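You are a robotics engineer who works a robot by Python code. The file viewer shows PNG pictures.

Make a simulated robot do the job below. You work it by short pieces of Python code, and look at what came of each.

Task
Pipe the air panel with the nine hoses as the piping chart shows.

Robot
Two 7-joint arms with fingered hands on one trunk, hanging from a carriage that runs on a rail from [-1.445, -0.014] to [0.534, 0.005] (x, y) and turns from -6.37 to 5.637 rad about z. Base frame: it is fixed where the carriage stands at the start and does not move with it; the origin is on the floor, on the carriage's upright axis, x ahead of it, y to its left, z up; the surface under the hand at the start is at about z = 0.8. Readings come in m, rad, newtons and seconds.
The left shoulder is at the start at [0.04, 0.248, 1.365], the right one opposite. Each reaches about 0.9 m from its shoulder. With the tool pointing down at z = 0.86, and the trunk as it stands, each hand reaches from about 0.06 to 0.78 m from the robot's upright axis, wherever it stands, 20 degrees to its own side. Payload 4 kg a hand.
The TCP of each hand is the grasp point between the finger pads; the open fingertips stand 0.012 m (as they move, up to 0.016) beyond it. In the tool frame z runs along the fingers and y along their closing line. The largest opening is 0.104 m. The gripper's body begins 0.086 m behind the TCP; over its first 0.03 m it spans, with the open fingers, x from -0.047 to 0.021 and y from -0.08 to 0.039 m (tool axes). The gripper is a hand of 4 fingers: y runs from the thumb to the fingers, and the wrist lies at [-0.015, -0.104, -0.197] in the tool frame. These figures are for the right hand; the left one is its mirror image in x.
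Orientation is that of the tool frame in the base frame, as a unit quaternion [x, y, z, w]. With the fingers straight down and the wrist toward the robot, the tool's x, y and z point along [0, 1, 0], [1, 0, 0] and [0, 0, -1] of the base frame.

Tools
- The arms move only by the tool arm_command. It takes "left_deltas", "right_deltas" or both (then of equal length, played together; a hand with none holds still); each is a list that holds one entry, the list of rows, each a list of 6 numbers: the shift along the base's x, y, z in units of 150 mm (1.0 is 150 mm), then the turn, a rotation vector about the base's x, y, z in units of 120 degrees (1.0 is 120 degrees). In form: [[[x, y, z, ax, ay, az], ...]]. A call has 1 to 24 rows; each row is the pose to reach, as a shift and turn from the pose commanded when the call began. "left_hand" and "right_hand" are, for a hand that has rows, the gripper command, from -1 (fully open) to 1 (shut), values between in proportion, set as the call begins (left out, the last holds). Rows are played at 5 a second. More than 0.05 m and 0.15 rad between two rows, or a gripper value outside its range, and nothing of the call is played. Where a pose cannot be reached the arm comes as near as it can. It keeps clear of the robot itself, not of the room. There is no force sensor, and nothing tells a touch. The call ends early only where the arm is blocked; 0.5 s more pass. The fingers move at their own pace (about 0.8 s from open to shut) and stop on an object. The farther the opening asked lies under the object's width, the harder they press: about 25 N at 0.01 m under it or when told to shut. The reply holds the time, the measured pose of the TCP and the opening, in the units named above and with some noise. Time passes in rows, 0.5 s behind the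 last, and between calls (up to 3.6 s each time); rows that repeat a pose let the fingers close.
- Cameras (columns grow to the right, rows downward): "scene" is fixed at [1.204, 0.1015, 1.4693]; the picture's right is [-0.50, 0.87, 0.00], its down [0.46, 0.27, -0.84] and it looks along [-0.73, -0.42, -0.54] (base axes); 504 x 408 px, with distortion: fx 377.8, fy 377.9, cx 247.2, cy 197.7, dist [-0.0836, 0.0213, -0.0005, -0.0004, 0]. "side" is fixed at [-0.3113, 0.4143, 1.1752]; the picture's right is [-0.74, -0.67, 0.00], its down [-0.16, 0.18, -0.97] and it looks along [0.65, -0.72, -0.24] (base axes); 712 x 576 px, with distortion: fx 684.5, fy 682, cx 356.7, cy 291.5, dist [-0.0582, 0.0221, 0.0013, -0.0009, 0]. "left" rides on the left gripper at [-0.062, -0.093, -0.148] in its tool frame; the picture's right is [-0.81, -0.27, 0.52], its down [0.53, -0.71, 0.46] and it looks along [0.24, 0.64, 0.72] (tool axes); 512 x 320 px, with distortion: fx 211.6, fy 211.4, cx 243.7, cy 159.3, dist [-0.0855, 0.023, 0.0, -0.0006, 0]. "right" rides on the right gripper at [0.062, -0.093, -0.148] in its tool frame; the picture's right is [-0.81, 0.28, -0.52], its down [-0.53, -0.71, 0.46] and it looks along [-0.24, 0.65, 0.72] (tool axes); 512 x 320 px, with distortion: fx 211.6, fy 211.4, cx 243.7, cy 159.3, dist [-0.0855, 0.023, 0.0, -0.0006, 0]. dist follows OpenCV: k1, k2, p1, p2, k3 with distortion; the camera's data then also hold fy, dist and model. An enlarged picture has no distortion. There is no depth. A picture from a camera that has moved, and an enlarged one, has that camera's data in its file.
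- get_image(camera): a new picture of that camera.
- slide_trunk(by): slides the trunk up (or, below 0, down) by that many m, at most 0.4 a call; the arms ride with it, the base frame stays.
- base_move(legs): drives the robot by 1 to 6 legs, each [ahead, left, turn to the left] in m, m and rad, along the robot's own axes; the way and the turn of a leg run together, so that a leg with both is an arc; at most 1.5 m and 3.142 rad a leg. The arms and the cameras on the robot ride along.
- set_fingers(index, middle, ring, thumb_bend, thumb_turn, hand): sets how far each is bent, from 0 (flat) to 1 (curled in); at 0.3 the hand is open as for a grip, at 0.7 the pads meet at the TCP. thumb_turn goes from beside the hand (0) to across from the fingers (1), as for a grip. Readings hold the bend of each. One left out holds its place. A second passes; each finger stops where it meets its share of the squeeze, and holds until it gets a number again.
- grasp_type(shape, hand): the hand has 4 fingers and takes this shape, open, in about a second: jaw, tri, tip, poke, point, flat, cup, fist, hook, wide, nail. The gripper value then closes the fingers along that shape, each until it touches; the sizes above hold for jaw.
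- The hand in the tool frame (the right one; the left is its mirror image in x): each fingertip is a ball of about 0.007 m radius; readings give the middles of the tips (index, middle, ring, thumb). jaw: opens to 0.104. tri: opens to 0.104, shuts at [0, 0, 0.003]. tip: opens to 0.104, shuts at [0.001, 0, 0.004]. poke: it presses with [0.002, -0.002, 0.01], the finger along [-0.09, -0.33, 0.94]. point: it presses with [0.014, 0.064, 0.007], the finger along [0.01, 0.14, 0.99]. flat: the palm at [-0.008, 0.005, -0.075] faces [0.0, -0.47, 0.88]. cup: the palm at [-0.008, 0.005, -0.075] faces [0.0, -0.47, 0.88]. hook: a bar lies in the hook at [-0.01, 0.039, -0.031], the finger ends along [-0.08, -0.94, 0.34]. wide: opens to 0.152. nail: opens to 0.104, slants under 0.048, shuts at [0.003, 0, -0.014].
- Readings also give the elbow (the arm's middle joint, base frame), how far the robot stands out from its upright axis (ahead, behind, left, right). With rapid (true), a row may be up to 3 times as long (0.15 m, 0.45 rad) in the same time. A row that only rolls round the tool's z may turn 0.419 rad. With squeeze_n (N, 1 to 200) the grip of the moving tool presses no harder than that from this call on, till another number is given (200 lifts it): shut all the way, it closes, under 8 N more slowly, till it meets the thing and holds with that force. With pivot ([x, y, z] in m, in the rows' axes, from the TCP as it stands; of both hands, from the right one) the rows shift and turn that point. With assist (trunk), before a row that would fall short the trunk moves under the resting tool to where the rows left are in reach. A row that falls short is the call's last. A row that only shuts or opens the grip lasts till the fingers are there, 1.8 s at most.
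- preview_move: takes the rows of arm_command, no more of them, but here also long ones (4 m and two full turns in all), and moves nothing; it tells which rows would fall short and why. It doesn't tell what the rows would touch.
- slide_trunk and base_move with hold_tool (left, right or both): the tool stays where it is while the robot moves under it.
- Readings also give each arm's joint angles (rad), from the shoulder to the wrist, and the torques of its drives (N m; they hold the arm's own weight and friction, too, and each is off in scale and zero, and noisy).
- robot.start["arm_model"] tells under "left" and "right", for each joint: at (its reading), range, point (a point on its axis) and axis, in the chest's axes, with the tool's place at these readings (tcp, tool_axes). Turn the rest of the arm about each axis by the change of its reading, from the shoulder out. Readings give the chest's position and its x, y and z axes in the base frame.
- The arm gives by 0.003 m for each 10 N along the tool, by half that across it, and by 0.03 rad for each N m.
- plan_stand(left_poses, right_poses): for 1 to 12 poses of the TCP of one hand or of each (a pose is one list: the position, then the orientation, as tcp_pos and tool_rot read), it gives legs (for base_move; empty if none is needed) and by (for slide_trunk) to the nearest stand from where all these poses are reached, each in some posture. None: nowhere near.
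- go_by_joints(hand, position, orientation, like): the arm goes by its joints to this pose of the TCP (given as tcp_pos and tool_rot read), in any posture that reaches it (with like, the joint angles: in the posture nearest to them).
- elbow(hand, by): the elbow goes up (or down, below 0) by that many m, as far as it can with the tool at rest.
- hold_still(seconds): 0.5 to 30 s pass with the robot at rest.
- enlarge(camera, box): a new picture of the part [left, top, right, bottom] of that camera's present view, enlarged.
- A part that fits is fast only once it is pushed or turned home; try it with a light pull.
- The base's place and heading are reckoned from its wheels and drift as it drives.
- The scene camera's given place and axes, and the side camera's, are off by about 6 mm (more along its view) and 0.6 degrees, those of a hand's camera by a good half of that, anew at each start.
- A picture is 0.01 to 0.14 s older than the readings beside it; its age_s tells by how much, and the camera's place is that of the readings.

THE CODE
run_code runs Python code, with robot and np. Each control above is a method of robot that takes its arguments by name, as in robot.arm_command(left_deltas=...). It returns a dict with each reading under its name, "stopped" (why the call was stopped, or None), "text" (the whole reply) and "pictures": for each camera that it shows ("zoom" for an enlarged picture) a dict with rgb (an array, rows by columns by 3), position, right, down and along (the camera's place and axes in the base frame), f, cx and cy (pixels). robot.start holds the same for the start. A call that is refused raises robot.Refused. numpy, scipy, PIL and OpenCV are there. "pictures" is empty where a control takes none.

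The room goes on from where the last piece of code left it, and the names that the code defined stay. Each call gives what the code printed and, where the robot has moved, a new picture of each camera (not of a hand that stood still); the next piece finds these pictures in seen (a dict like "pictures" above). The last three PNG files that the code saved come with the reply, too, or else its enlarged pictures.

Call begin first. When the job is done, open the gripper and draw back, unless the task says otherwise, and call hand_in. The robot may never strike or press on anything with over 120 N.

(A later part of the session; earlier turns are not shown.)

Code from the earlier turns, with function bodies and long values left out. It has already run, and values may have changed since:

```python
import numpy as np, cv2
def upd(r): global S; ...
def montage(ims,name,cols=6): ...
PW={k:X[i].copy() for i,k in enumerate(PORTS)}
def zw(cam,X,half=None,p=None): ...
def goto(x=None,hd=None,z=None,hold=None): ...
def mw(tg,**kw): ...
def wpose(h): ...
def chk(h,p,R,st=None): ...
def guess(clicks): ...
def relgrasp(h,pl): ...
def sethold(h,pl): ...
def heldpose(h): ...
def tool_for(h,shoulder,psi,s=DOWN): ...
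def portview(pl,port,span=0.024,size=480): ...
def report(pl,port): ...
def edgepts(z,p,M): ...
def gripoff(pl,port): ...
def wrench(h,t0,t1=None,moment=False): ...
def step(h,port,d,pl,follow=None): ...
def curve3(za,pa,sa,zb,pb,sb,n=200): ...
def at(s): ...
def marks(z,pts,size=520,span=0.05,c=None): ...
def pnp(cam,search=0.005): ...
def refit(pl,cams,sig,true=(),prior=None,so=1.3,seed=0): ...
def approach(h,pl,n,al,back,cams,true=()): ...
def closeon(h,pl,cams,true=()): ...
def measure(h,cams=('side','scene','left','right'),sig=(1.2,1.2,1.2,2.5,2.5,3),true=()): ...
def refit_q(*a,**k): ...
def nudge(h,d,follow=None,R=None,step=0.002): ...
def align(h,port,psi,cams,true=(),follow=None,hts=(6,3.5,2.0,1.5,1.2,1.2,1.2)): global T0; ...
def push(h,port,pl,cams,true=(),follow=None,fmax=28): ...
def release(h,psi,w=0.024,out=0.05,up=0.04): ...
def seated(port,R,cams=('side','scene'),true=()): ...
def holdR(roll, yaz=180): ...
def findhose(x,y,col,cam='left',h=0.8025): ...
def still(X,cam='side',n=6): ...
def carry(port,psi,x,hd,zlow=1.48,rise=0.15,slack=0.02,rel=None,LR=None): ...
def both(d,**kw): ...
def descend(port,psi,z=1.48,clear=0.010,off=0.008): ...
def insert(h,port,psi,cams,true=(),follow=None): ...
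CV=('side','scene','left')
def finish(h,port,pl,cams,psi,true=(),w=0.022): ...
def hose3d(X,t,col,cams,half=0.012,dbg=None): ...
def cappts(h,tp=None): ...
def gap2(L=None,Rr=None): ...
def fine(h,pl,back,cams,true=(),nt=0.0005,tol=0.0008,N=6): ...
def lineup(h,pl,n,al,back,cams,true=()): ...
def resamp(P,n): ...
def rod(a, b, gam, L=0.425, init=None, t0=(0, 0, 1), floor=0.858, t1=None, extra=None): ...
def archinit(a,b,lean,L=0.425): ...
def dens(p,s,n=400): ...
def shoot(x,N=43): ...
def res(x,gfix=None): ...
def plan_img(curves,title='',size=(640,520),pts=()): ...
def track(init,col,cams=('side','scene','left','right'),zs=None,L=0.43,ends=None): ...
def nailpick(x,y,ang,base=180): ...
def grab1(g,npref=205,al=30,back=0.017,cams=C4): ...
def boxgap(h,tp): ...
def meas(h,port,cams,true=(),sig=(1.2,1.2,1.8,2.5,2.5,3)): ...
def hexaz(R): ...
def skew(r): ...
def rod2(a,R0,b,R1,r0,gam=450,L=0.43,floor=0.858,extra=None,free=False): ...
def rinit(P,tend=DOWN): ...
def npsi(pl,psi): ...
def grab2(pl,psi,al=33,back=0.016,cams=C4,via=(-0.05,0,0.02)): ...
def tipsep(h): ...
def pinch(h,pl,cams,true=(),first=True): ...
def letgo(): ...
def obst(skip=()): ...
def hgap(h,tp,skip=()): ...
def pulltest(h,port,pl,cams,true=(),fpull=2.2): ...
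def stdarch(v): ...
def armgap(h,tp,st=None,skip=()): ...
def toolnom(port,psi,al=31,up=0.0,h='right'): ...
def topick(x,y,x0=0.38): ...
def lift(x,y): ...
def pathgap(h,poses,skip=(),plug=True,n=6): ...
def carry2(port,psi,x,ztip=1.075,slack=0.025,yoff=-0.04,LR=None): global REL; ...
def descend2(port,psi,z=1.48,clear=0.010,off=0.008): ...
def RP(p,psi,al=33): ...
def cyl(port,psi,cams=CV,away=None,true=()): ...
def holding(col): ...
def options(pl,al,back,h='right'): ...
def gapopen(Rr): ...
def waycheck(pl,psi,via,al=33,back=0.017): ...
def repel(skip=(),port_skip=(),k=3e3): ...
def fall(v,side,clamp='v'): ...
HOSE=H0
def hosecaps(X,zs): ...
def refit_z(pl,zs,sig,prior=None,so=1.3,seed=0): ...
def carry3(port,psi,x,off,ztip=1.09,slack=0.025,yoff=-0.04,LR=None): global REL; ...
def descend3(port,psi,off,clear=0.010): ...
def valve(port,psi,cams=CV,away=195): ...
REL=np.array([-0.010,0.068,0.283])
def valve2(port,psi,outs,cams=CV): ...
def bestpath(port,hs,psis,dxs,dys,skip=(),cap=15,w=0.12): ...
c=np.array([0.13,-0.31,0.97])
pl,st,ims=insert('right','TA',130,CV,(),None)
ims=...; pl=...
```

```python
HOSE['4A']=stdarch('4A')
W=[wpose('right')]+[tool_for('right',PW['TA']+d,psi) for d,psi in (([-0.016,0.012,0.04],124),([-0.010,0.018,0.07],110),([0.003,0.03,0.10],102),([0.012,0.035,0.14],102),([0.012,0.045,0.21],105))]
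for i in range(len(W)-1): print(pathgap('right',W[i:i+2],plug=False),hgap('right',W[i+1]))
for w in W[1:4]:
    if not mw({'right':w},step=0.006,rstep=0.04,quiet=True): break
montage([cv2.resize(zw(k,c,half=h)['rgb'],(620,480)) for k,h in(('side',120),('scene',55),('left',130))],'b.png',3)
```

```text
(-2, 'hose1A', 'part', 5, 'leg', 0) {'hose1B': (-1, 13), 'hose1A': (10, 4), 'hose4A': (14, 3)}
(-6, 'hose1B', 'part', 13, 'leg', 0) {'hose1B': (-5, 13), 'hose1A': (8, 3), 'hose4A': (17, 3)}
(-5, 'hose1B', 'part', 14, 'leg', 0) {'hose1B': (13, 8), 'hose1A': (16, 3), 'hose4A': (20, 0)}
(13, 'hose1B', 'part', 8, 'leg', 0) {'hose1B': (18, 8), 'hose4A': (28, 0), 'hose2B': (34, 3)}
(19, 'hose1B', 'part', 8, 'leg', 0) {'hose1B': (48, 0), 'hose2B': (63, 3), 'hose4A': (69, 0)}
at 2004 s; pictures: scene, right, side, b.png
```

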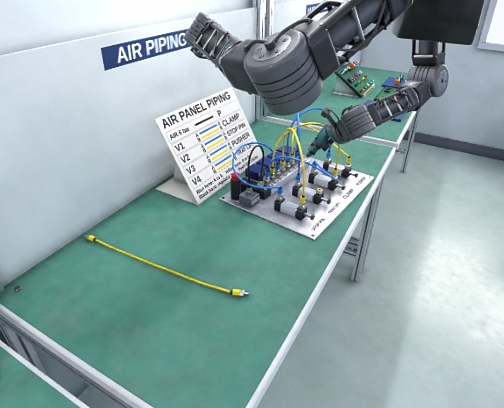

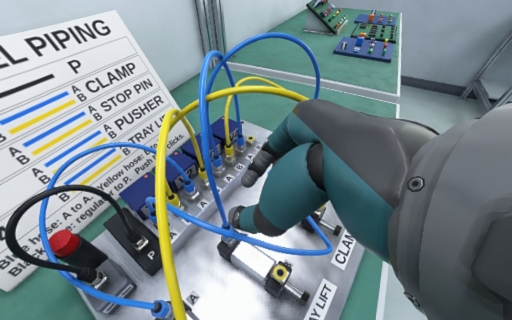

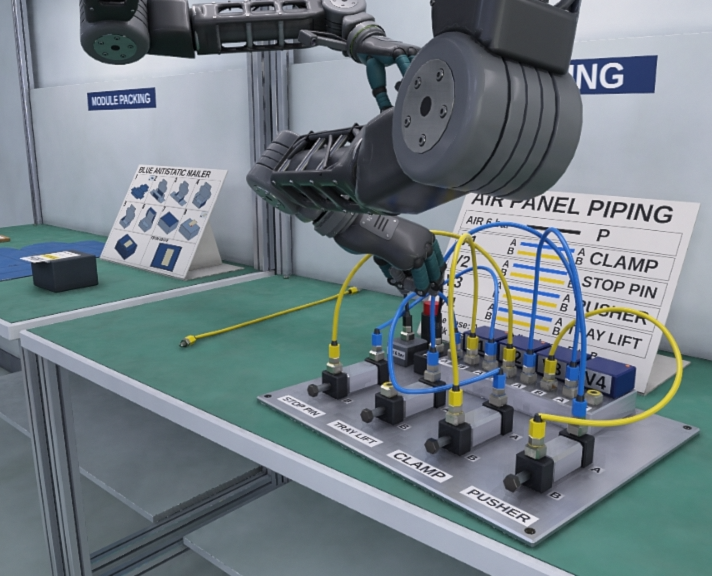

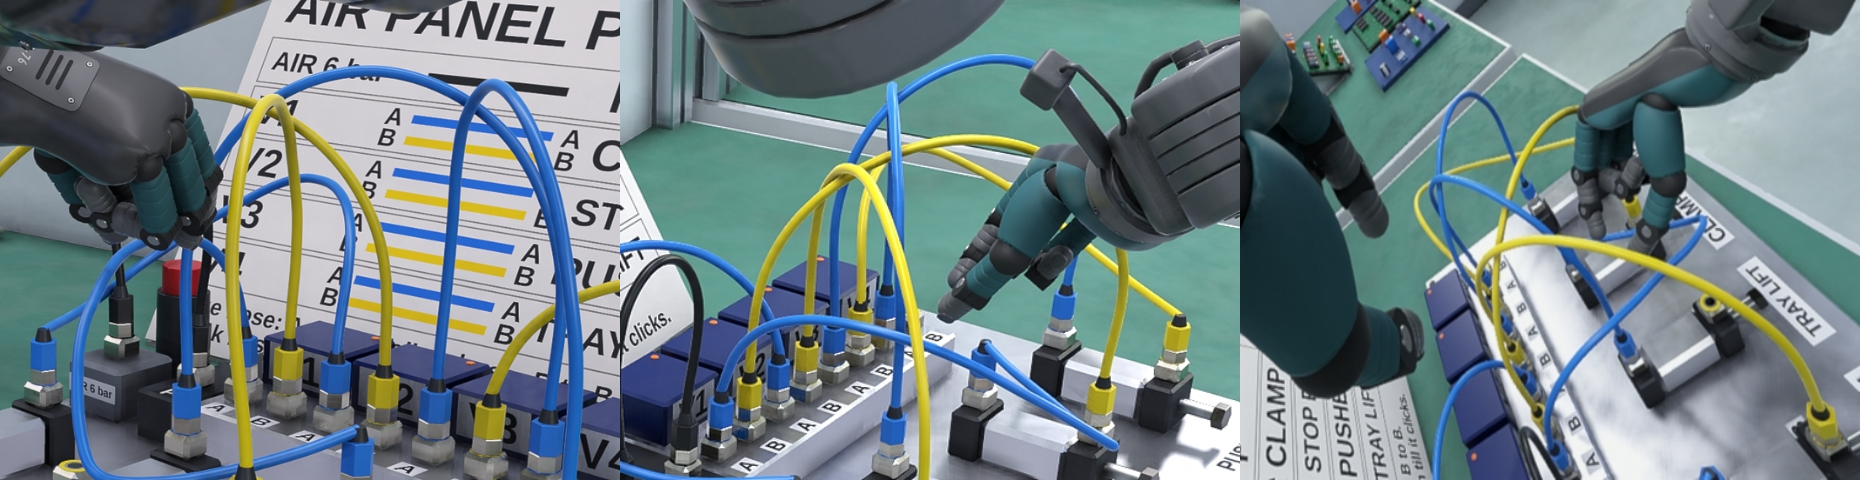

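```python
for w in W[4:]:
    mw({'right':w},step=0.012,rstep=0.05,quiet=True)
goto(z=1.62)
mw({'right':RP((0.12,-0.17,1.21),150)},step=0.02,rstep=0.08,quiet=True)
allims=[]
for k,col in(('4A','A'),('3A','A'),('1B','B'),('1A','A'),('3B','B')):
    P,ims=track(HOSE[k],col);print(k,round(np.abs(P-resamp(HOSE[k],25)).max(),3),resamp(P,11).round(3).tolist());HOSE[k]=P
    if k in('4A','3A','1B'): allims+=[cv2.resize(i,(480,360)) for i in ims]
montage(allims,'a.png',4)
```

```text
stand [  0.1792 -84.9513   1.6201] [0.1804, 0.0026, -1.485]
4A 0.01 [[0.028, -0.373, 0.888], [0.026, -0.373, 0.932], [0.03, -0.373, 0.974], [0.049, -0.371, 1.013], [0.078, -0.361, 1.043], [0.116, -0.345, 1.056], [0.153, -0.326, 1.045], [0.179, -0.31, 1.015], [0.192, -0.301, 0.975], [0.193, -0.297, 0.933], [0.191, -0.297, 0.889]]
3A 0.018 [[0.093, -0.381, 0.888], [0.093, -0.384, 0.931], [0.091, -0.383, 0.974], [0.085, -0.371, 1.015], [0.067, -0.348, 1.046], [0.04, -0.318, 1.058], [0.011, -0.29, 1.046], [-0.011, -0.27, 1.016], [-0.021, -0.263, 0.975], [-0.025, -0.265, 0.932], [-0.029, -0.27, 0.89]]
1B 0.012 [[0.19, -0.393, 0.888], [0.187, -0.391, 0.931], [0.183, -0.381, 0.973], [0.173, -0.359, 1.008], [0.158, -0.327, 1.032], [0.141, -0.289, 1.044], [0.125, -0.25, 1.038], [0.111, -0.218, 1.013], [0.1, -0.202, 0.975], [0.094, -0.2, 0.932], [0.091, -0.204, 0.89]]
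1A 0.003 [[0.222, -0.397, 0.888], [0.224, -0.378, 0.927], [0.226, -0.343, 0.95], [0.226, -0.3, 0.954], [0.216, -0.259, 0.944], [0.201, -0.224, 0.925], [0.181, -0.194, 0.901], [0.151, -0.181, 0.876], [0.122, -0.211, 0.871], [0.101, -0.248, 0.877], [0.081, -0.284, 0.89]]
3B 0.024 [[0.061, -0.377, 0.888], [0.043, -0.387, 0.926], [0.009, -0.397, 0.951], [-0.033, -0.397, 0.958], [-0.073, -0.384, 0.946], [-0.1, -0.359, 0.925], [-0.111, -0.323, 0.904], [-0.103, -0.284, 0.887], [-0.081, -0.248, 0.879], [-0.051, -0.217, 0.88], [-0.018, -0.191, 0.89]]
at 2011 s; pictures: scene, right, left, side, a.png
```

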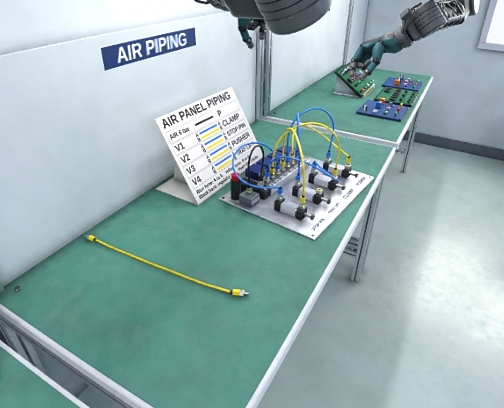

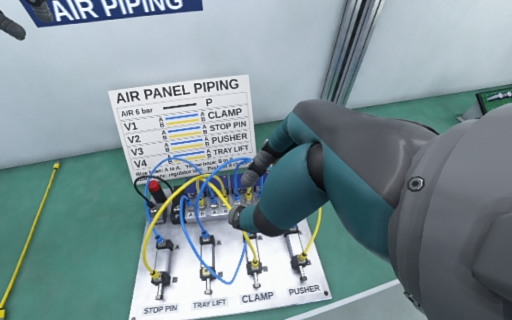

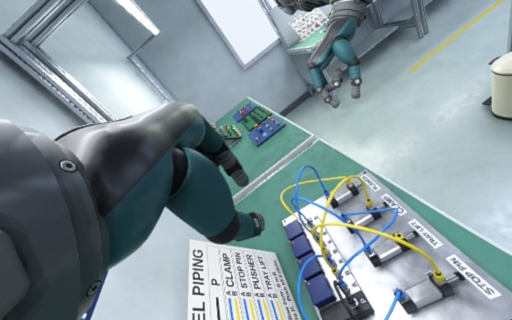

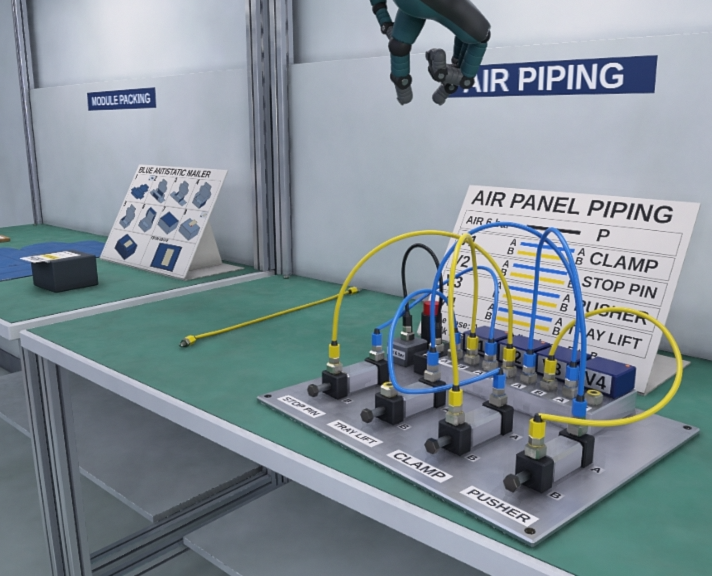

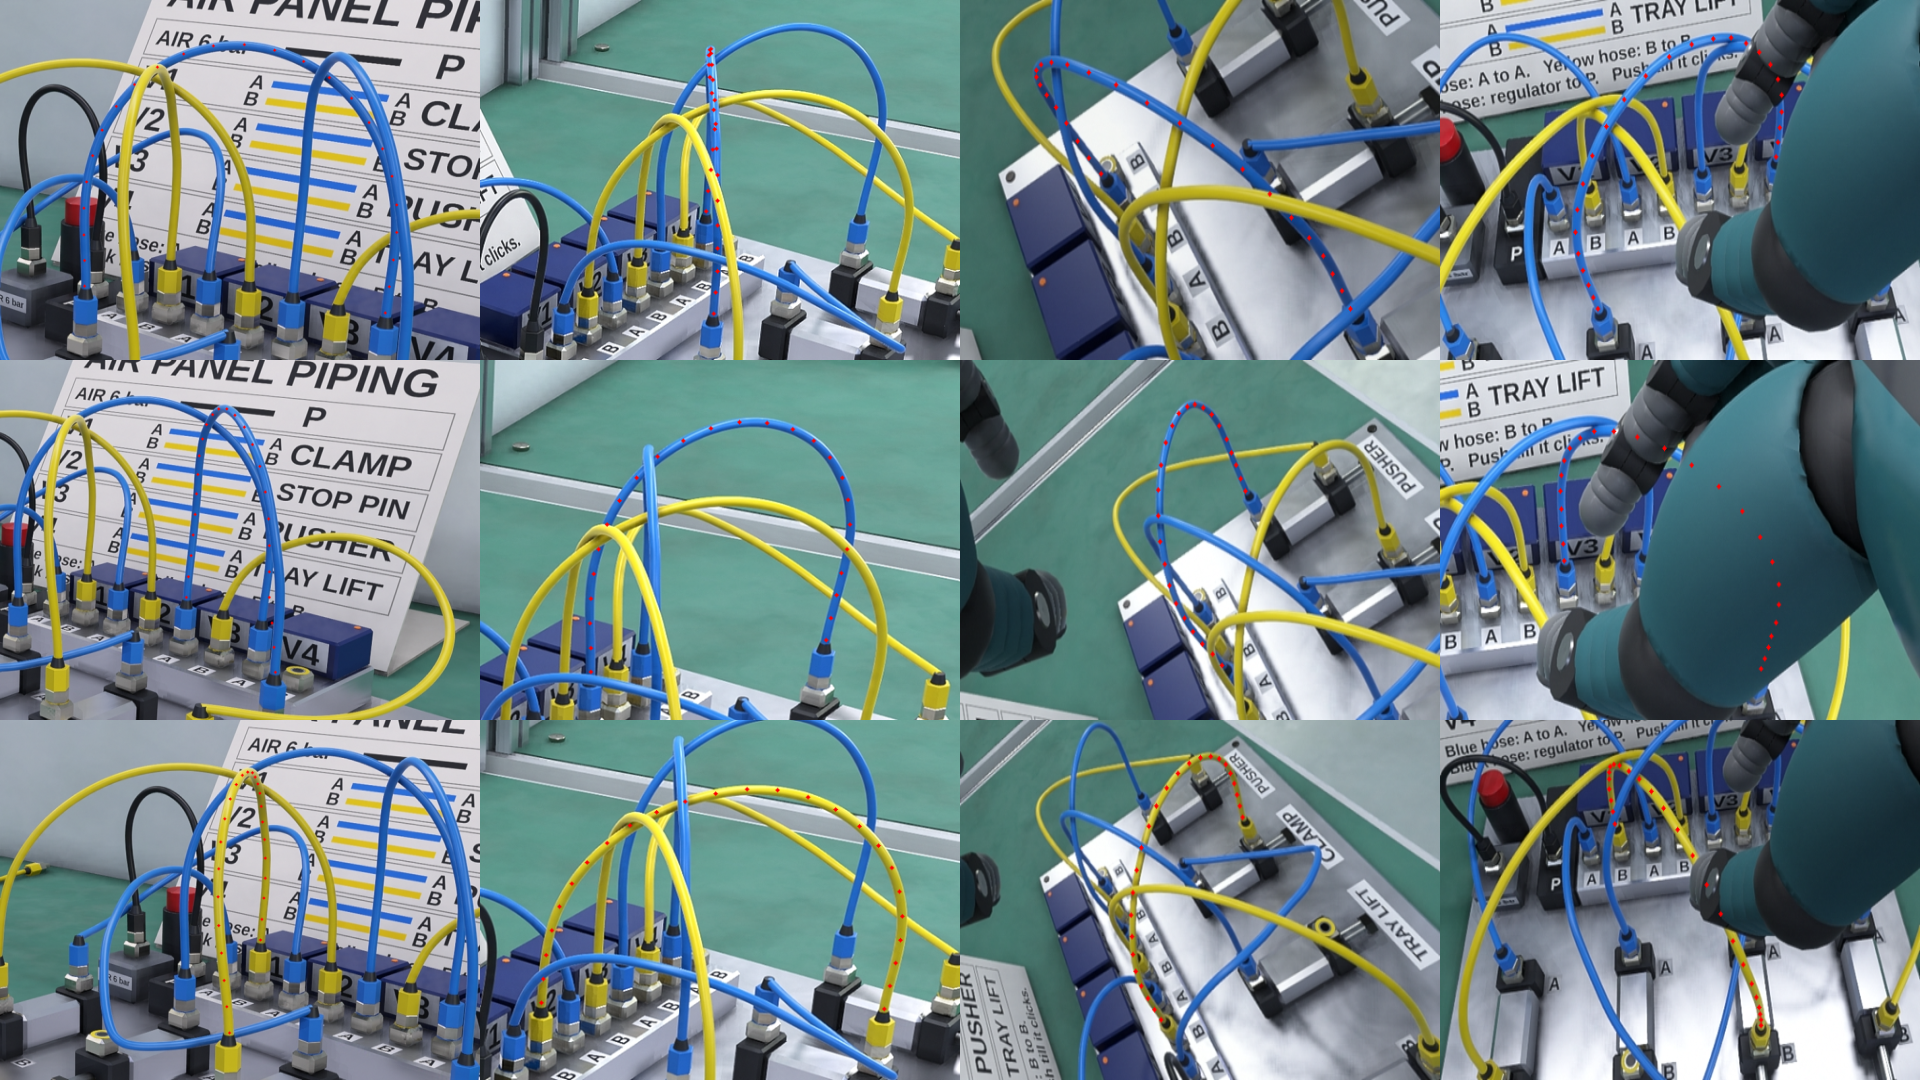

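```python
bestpath('TB',(0.2,0.16,0.12,0.10,0.08,0.06,0.04,0.025),range(130,175,10),np.arange(-0.05,0.03,0.005),np.arange(-0.05,0.03,0.01))
print()
bestpath('TB',(0.2,0.16,0.12,0.10,0.08,0.06,0.04,0.025),range(90,135,10),np.arange(-0.02,0.05,0.005),np.arange(-0.02,0.05,0.01))
for psi in range(90,180,10): print(psi,hgap('right',tool_for('right',PW['TB']+[0,0,0.01],psi)))
for psi in range(180,240,10): print(psi,hgap('right',tool_for('right',PW['4B']+[0,0,0.01],psi)))
topick(0.685,-0.36)
```

```text
0.2 [(61, 130, np.float64(-0.0), np.float64(0.0), 'hose1B', 8), (58, 140, np.float64(-0.0), np.float64(0.0), 'hose1B', 8), (54, 150, np.float64(-0.0), np.float64(0.0), 'hose1B', 11)]
0.16 [(36, 130, np.float64(-0.0), np.float64(0.0), 'hose1B', 8), (33, 140, np.float64(-0.0), np.float64(0.0), 'hose1B', 8), (28, 150, np.float64(-0.0), np.float64(0.0), 'hose1B', 11)]
0.12 [(28, 130, np.float64(-0.0), np.float64(0.0), 'hose1B', 8), (22, 140, np.float64(-0.0), np.float64(0.0), 'hose1B', 8), (32, 130, np.float64(0.005), np.float64(0.0), 'hose1B', 8)]
0.1 [(16, 140, np.float64(-0.0), np.float64(0.0), 'hose1A', 18), (16, 130, np.float64(-0.0), np.float64(0.0), 'hose1A', 18), (15, 140, np.float64(0.005), np.float64(0.0), 'hose1A', 18)]
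0.08 [(17, 130, np.float64(0.02), np.float64(0.01), 'hose1A', 0), (16, 140, np.float64(0.02), np.float64(0.01), 'hose1A', 0), (15, 150, np.float64(0.02), np.float64(0.01), 'hose1A', 0)]
0.06 [(10, 170, np.float64(0.025), np.float64(0.02), 'hose1A', 1), (10, 160, np.float64(0.025), np.float64(0.02), 'hose1A', 0), (10, 130, np.float64(0.025), np.float64(0.02), 'hose1A', 0)]
0.04 [(5, 160, np.float64(0.02), np.float64(-0.02), 'hose1A', 18), (5, 150, np.float64(0.02), np.float64(-0.02), 'hose1A', 18), (4, 160, np.float64(0.015), np.float64(-0.01), 'hose1A', 18)]
0.025 [(6, 170, np.float64(0.01), np.float64(0.0), 'hose1A', 18), (6, 150, np.float64(0.01), np.float64(-0.01), 'hose1A', 7), (5, 160, np.float64(0.01), np.float64(0.0), 'hose1A', 7)]

0.2 [(65, 90, np.float64(0.0), np.float64(0.0), 'hose1B', 0), (64, 100, np.float64(0.0), np.float64(0.0), 'hose1B', 0), (63, 110, np.float64(0.0), np.float64(0.0), 'hose1B', 0)]
0.16 [(53, 90, np.float64(0.0), np.float64(0.0), 'hose1B', 1), (50, 100, np.float64(0.0), np.float64(0.0), 'hose1B', 1), (46, 110, np.float64(0.0), np.float64(0.0), 'hose1B', 8)]
0.12 [(33, 120, np.float64(0.0), np.float64(0.0), 'hose1A', 18), (33, 110, np.float64(0.0), np.float64(0.0), 'hose1A', 18), (33, 100, np.float64(0.0), np.float64(0.0), 'hose1A', 18)]
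0.1 [(16, 130, np.float64(0.0), np.float64(0.0), 'hose1A', 18), (16, 120, np.float64(0.0), np.float64(0.0), 'hose1A', 18), (16, 110, np.float64(0.0), np.float64(0.0), 'hose1A', 18)]
0.08 [(18, 120, np.float64(0.02), np.float64(0.01), 'hose1A', 18), (18, 110, np.float64(0.02), np.float64(0.01), 'hose1A', 18), (18, 100, np.float64(0.02), np.float64(0.01), 'hose1A', 18)]
0.06 [(18, 90, np.float64(0.01), np.float64(0.03), 'hose1A', 18), (17, 100, np.float64(0.01), np.float64(0.03), 'hose1A', 0), (15, 110, np.float64(0.01), np.float64(0.03), 'hose1A', 0)]
0.04 [(15, 90, np.float64(0.025), np.float64(0.03), 'hose1A', 0), (17, 90, np.float64(0.035), np.float64(0.02), 'hose1A', 0), (19, 90, np.float64(0.03), np.float64(0.03), 'hose1A', 0)]
0.025 [(17, 90, np.float64(0.03), np.float64(0.03), 'hose1A', 1), (15, 90, np.float64(0.035), np.float64(0.02), 'hose1A', 1), (19, 90, np.float64(0.04), np.float64(0.02), 'hose1A', 1)]
90 {'hose1A': (-4, 7), 'hose1B': (63, 12), 'plugCB': (63, 8)}
100 {'hose1A': (-5, 7), 'hose1B': (54, 12), 'plugCB': (58, 8)}
110 {'hose1A': (-5, 7), 'hose1B': (44, 14), 'plugCB': (55, 8)}
120 {'hose1A': (-5, 7), 'hose1B': (33, 14), 'plugCB': (51, 11)}
130 {'hose1A': (-2, 7), 'hose1B': (23, 13), 'plugCB': (44, 11)}
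140 {'hose1A': (3, 7), 'hose1B': (11, 13), 'plugCB': (39, 11)}
150 {'hose1B': (5, 13), 'hose1A': (7, 6), 'plugCB': (37, 11)}
160 {'hose1B': (3, 13), 'hose1A': (3, 4), 'plugCB': (38, 13)}
170 {'hose1A': (-1, 4), 'hose1B': (-1, 13), 'plugTA': (41, 1)}
180 {'hose3B': (-19, 12), 'plug4A': (20, 0), 'hose3A': (21, 16)}
190 {'hose3B': (-14, 12), 'plug4A': (17, 0), 'hose4A': (23, 0)}
200 {'hose3B': (-14, 12), 'plug4A': (14, 0), 'hose4A': (20, 0)}
210 {'hose3B': (-10, 12), 'plug4A': (11, 0), 'hose4A': (17, 0)}
220 {'hose3B': (-7, 5), 'plug4A': (8, 0), 'hose4A': (14, 0)}
230 {'hose3B': (-14, 5), 'plug4A': (5, 0), 'hose4A': (11, 0)}
stand [  0.1795 -84.9513   1.6337] [0.1804, 0.0026, -1.485]
left open 0.0175 [[-0.0025, 0.0158, -0.0145], [-0.0031, -0.0161, -0.0162]] dev [0.  0.  0.1]
stand [  0.3781 -84.8362   1.5009] [0.3827, 0.0025, -1.482]
left at [ 0.6863 -0.3582  0.8598] err mm [-1.4  2.1  0.2] deg [-0.16  0.16 -0.17] open 0.0178
at 2024 s; pictures: scene, right, left, side, a.png
```

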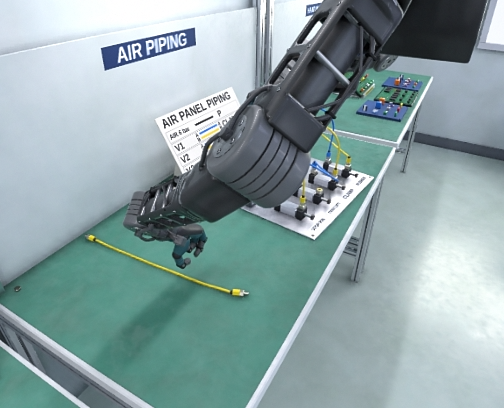

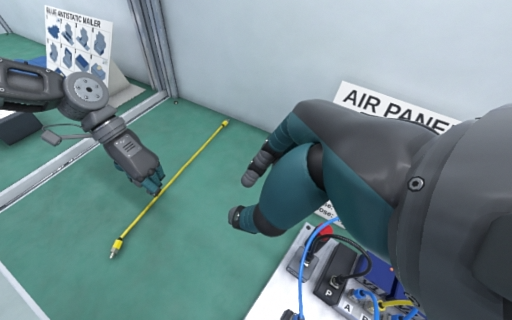

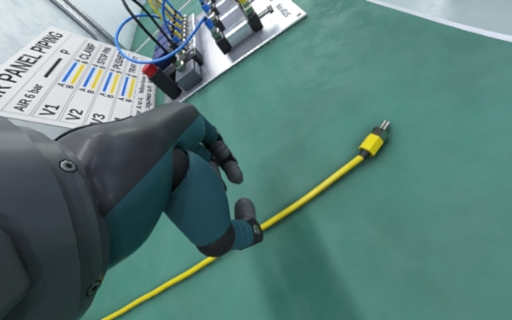

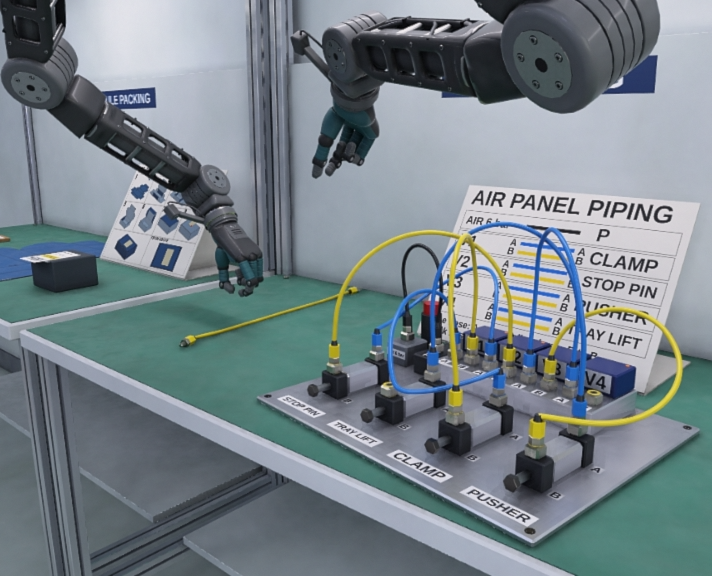

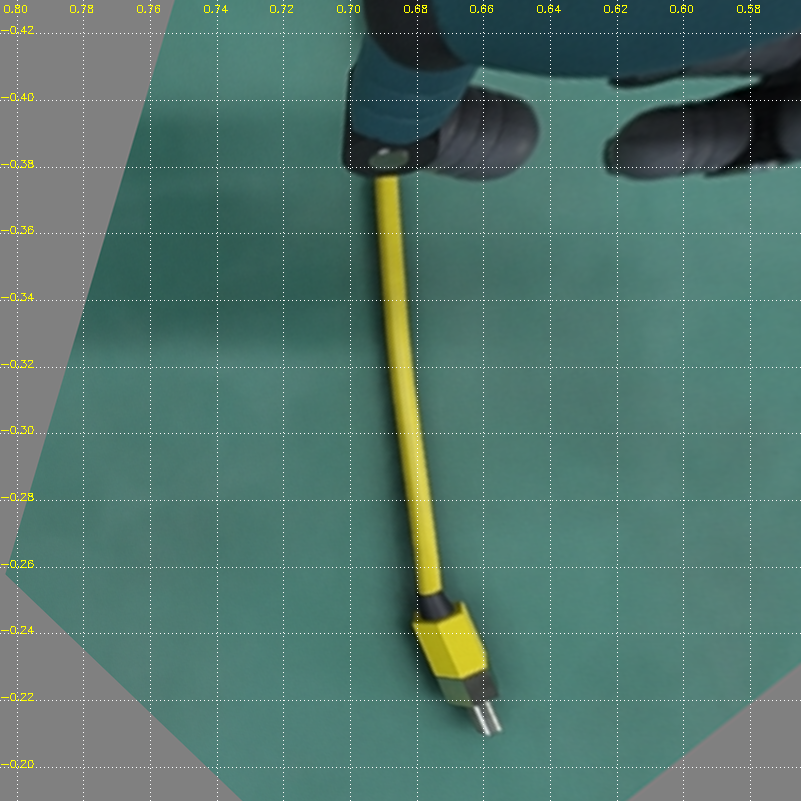

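```python
x,ang=findhose(0.687,-0.356,'B');nailpick(x,-0.356,ang)
if holding('B'): print(lift(x,-0.33))
```

```text
hose x 0.6889 dir -4.3 n 23
left at [ 0.6901 -0.3599  0.7995] err mm [ 0.7 -1.  -0.3] deg [-0.01  0.16  0.19] open 0.0178
z 0.7956 lag -1.9 [-0.  -0.1 -1.1]
z 0.7950 lag -0.5 [ 0.1 -0.4 -0.8]
z 0.7935 lag 0.0 [-0.  -0.3 -0.3]
left open 0.0001 [[-0.0039, 0.0029, -0.0127], [-0.0017, -0.0131, -0.015]] dev [ 0.4 -0.1  0.5]
left at [ 0.6901 -0.3597  0.8525] err mm [-0.3  1.2 -1.5] deg [-0.08 -0.08  0.  ] open 0.0001
[-0.0039, 0.0029, -0.0127] [-0.0017, -0.0131, -0.015]
hose at nails 0.31
[ 0.5993 -0.2889  1.2387] [-0.0039, 0.0029, -0.0127] [-0.0019, -0.0122, -0.0141]
True
at 2065 s; pictures: scene, left, side, a.png
```

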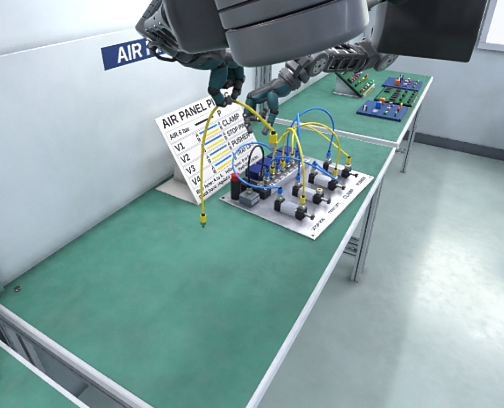

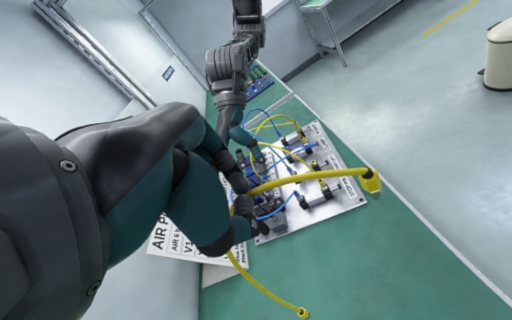

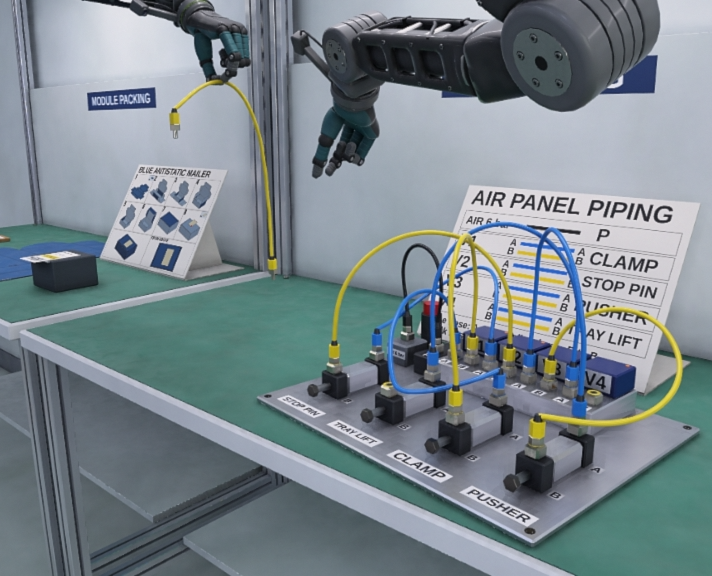

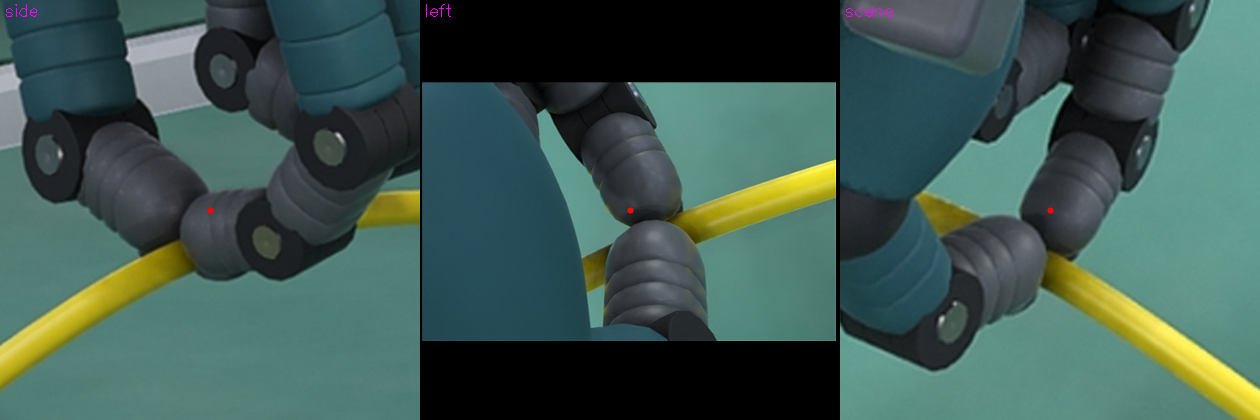

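```python
g=guess({'side':((272,257),(273,283)),'scene':((203,213),(203,228)),'left':((299,308),(309,318))})
pl,ok=grab1(g,npref=200)
```

```text
guess [ 0.6047 -0.3806  0.8977] [ 0.0794 -0.0646 -0.9948] 0.048029406697714924 [0.0018 0.0027 0.0031 0.002  0.0018 0.0002]
motion px 0
plug [ 0.6051 -0.3796  0.9142] axis [ 0.0022 -0.0505 -0.9987] [('side', 26.7, [0.0, -0.0]), ('scene', 31.6, [0.0, 0.0]), ('right', 22.6, [-0.6, 1.8])]
psi 209.88022906112957
right [ 0.43  0.09 -1.26  1.24  0.25 -0.5   0.97] err 0.0 margin 0.49 elbow [ 0.15 -0.2   1.21]
right at [ 0.5741 -0.3949  0.9338] err mm [ 0.2  2.2 -0.7] deg [-0.06  0.32 -0.07] open 0.0246
plug [ 0.6051 -0.3796  0.9141] axis [-0.0011 -0.0482 -0.9988] [('side', 25.3, [0.0, -0.0]), ('scene', 31.0, [0.0, 0.0]), ('right', 18.5, [0.5, 0.8])]
plug [ 0.6056 -0.3795  0.9144] axis [ 0.0121 -0.0576 -0.9983] [('side', 14.7, [0.0, -0.0]), ('scene', 25.9, [0.0, 0.0]), ('right', 27.1, [-0.3, -0.5])]
plug [ 0.6054 -0.3795  0.9143] axis [ 0.0009 -0.0481 -0.9988] [('side', 9.6, [0.0, -0.0]), ('scene', 30.7, [-0.0, 0.1]), ('right', 12.1, [-0.3, 1.4])]
pinch centre rel. shoulder: back 17.8 n 0.8 y 1.4 | alpha 30.2 skew -0.7 roll -3.5
right open 0.0103 [[0.0003, 0.0107, 0.0044], [-0.0003, -0.0134, 0.0032]] dev [-0.2 -0.1 -0.1]
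right open 0.0076 [[0.0014, 0.0099, 0.0037], [0.0002, -0.0133, 0.0034]] dev [0. 0. 0.]
right open 0.0071 [[0.0014, 0.0099, 0.0037], [-0.0006, -0.0116, 0.0036]] dev [0. 0. 0.]
plug [ 0.6068 -0.3812  0.9145] axis [ 0.0055 -0.0615 -0.9981] [('side', 11.0, [-0.0, 0.0]), ('scene', 16.7, [-0.0, -0.0]), ('right', 6.9, [-0.2, 1.0])]
pinch centre rel. shoulder: back 17.5 n 1.1 y -1.2 | alpha 30.4 skew 0.1 roll 4.1
OK
at 2076 s; pictures: scene, right, side, a.png
```

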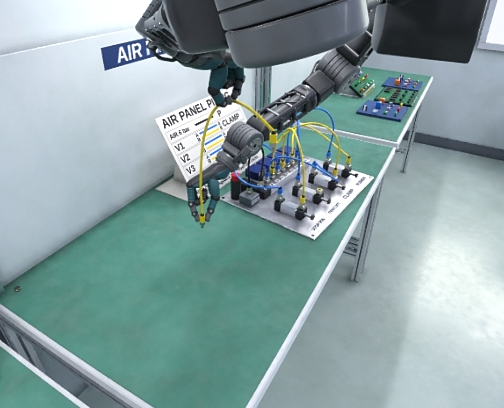

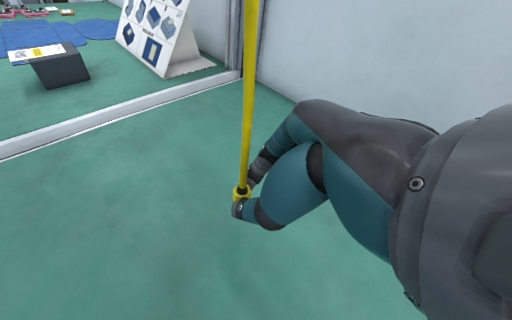

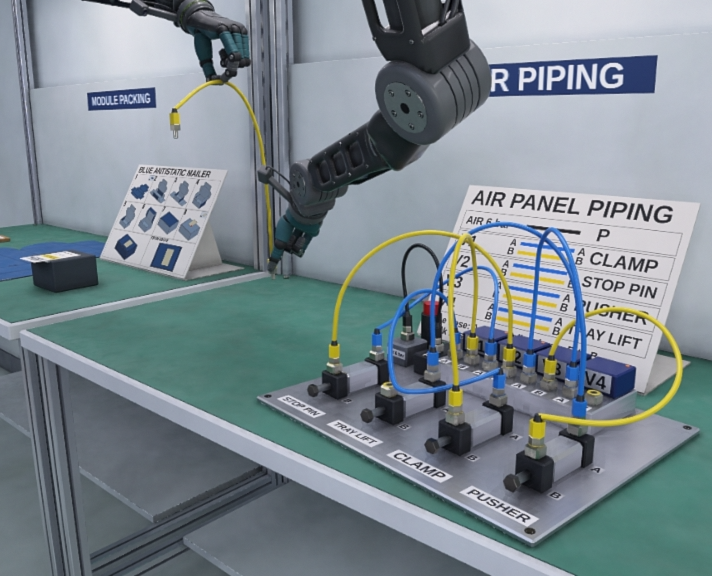

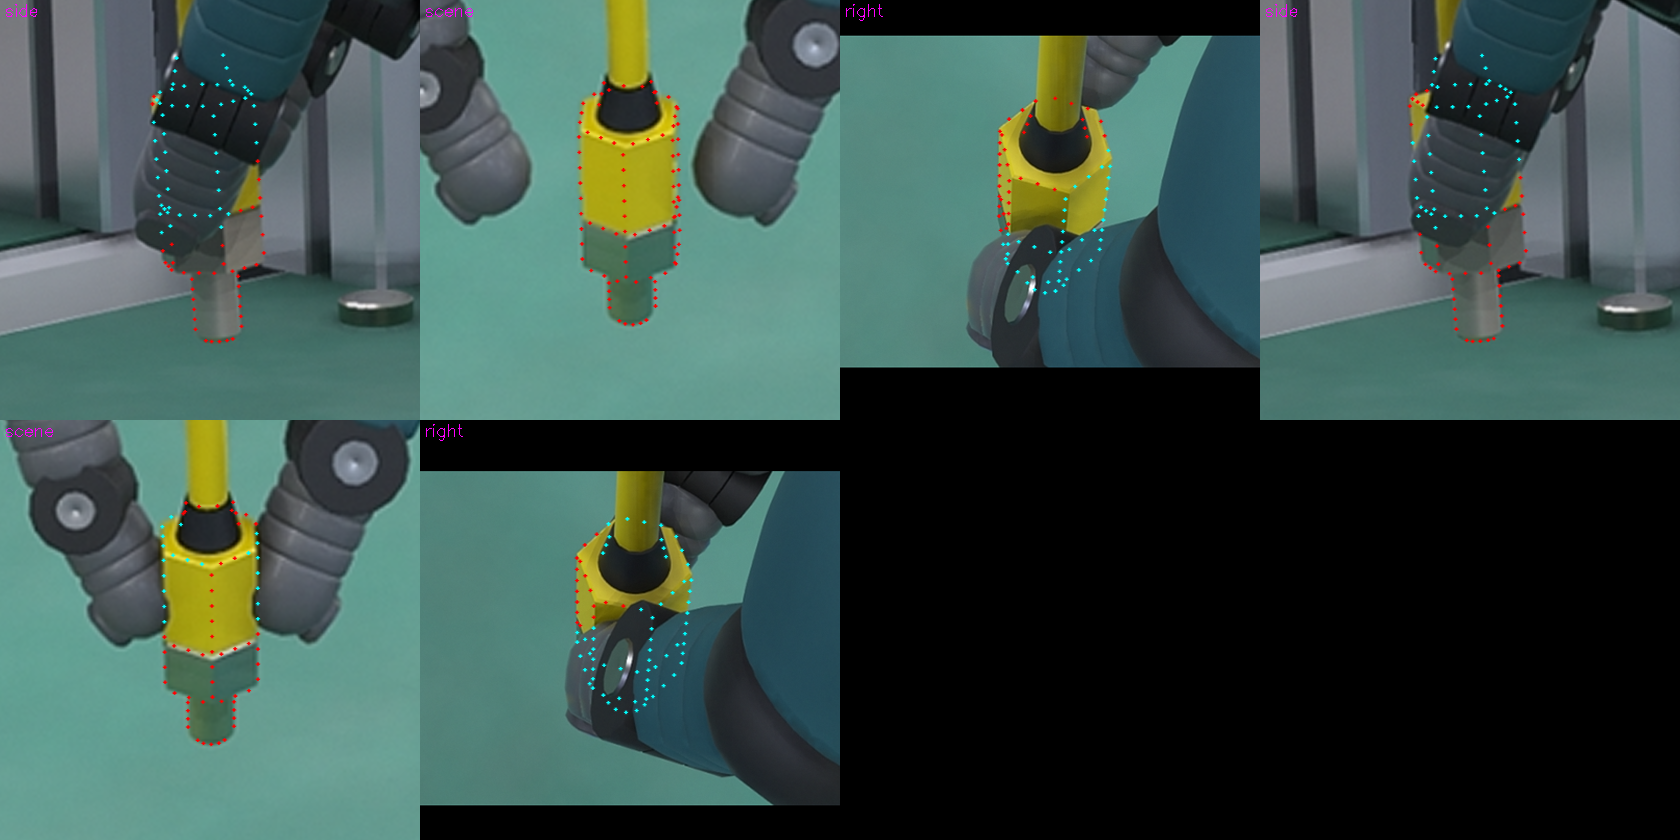

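```python
OFF=np.array([-0.018,0.028]);PSI=200
ok=carry3('4B',PSI,-0.11,np.array([-0.012,-0.005]))
if ok:
    print(REL);REL=np.array([-0.008,0.070,REL[2]]);t=tool_for('right',PW['4B']+[0,0,0.012],PSI)
    pr=wpose('right')[0];LRot=wpose('left')[1];p=np.r_[t[0][:2]+OFF,pr[2]-0.05]
    chk('left',p+REL,LRot);print(pathgap('right',[wpose('right'),(p,t[1]),(p-[0,0,0.10],t[1])]))
    ok=mw({'right':(p,t[1]),'left':(p+REL,LRot)},step=0.01,quiet=True)
if ok: goto(z=1.52);print(hgap('right',wpose('right')),wpose('right')[0])
```

```text
stand [  0.377  -84.8362   1.6347] [0.3827, 0.0025, -1.482]
along (62, 'hose4A', 'part', 18, 'leg', 0)
stand [ -0.1046 -85.0893   1.6346] [-0.1064, 0.0003, -1.482]
right at [-0.016  -0.3739  1.1214] err mm [ 2.6  0.6 -0.1] deg [-0.03  0.03  0.17] open 0.0064
left at [-0.023  -0.2838  1.4005] err mm [-0.5 -1.2 -0.3] deg [-0.  0. -0.] open 0.0001
[-0.0039  0.0919  0.2793]
left [ 0.49  1.02 -0.9   2.43  1.48 -0.93 -0.61] err 0.0 margin 0.08 elbow [ 0.42 -0.1   1.48]
(26, 'hose3B', 'part', 11, 'leg', 1)
stand [ -0.108  -85.0893   1.522 ] [-0.1069, 0.0003, -1.482]
{'hose3B': (14, 11), 'hose4A': (42, 0), 'hose3A': (48, 5)} [-0.0264 -0.3421  0.9597]
at 2092 s; pictures: scene, right, left, side
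```

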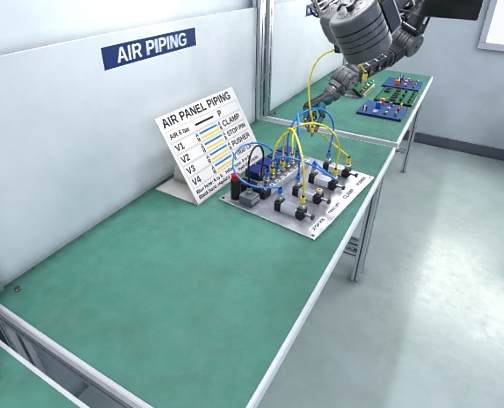

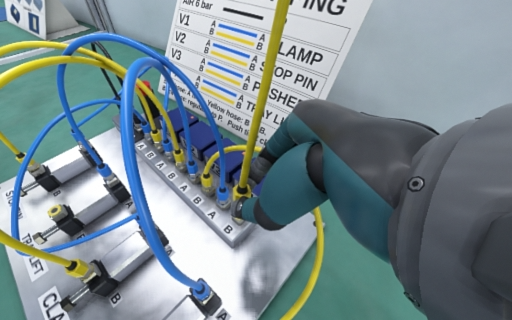

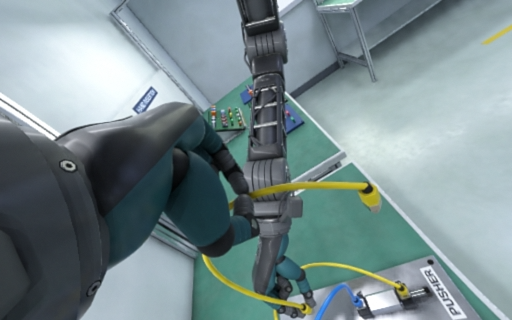

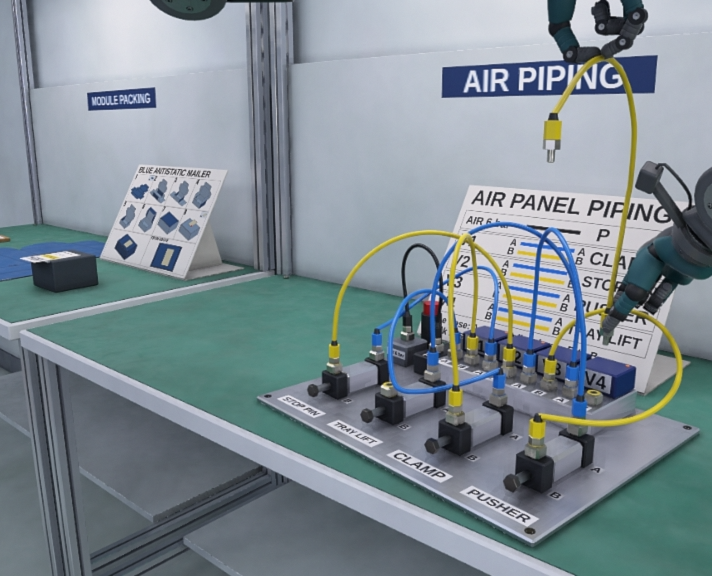

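```python
goto(z=1.49)
t=tool_for('right',PW['4B']+[0,0,0.022],PSI);o=np.r_[OFF,0]
for d,stp in[(o*0.9+[0,0,0.025],0.008),(o*0.3+[0,0,0.012],0.006),(o*0,0.005)]:
    if not mw({'right':(t[0]+d,t[1]),'left':(t[0]+d+REL,LRot)},step=stp,quiet=stp>0.005,hold=1): break
pl=measure('right',sig=(2,2,2,3,3,4));report(pl,'4B')
montage(portview(pl,'4B',size=420),'a.png',4)
```

```text
stand [ -0.1065 -85.0893   1.4905] [-0.1069, 0.0003, -1.482]
right at [-0.0064 -0.3698  0.8953] err mm [ 0.2 -0.3  0.2] deg [ 0.15 -0.05 -0.02] open 0.0064
left at [-0.0136 -0.2975  1.1709] err mm [ 1.   2.  -3.5] deg [ 0.02 -0.    0.16] open 0.0001
plug [-0.004  -0.3684  0.8759] axis [-0.0096  0.0456 -0.9989] [('side', 15.8, [-0.1, 0.1]), ('scene', 13.9, [-0.0, -0.1]), ('right', 5.5, [0.7, 0.4])]
== tip-port mm x -0.49 y 1.29 z 10.35 | tilt x -0.6 y 2.6 deg | shoulder gap 22.34
at 2098 s; pictures: scene, right, left, side, a.png
```

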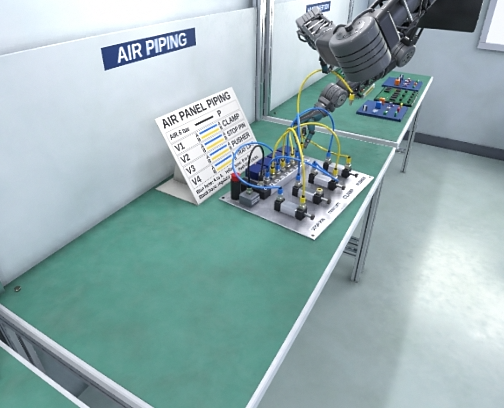

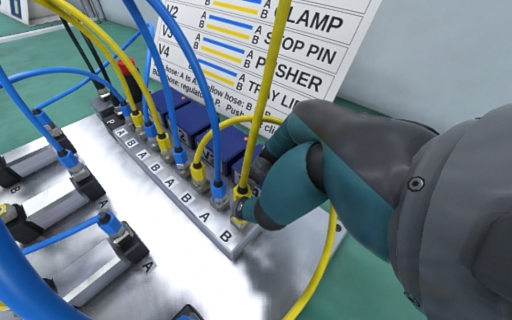

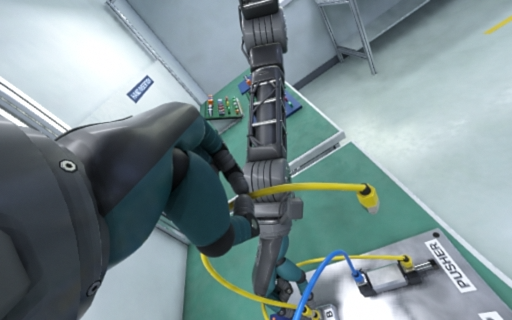

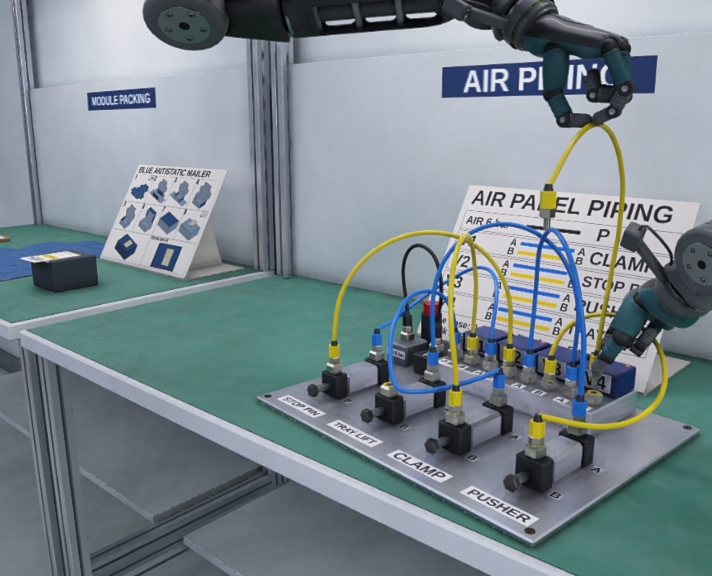

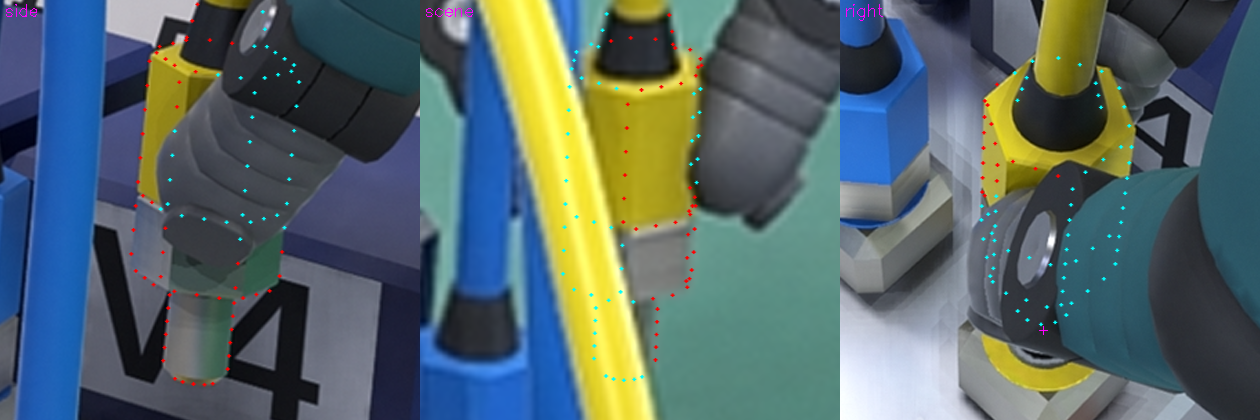

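```python
pl=align('right','4B',PSI,CV,(),'left');montage(portview(pl,'4B',size=520),'a.png',3)
```

```text
   tip -1.37  0.73   6.31 tilt -0.2  2.4  [('side', 14.7, [-0.0, 0.0]), ('scene', 14.3, [-0.0, -0.0])]
   tip -0.80  1.36   4.05 tilt -0.3  1.1  [('side', 13.4, [-0.0, 0.1]), ('scene', 12.2, [-0.0, -0.0])]
   tip  0.13 -0.37   1.84 tilt -0.4  1.2  [('side', 13.3, [-0.0, 0.1]), ('scene', 8.7, [-0.0, -0.1])]
at 2103 s; pictures: scene, right, left, side, a.png
```

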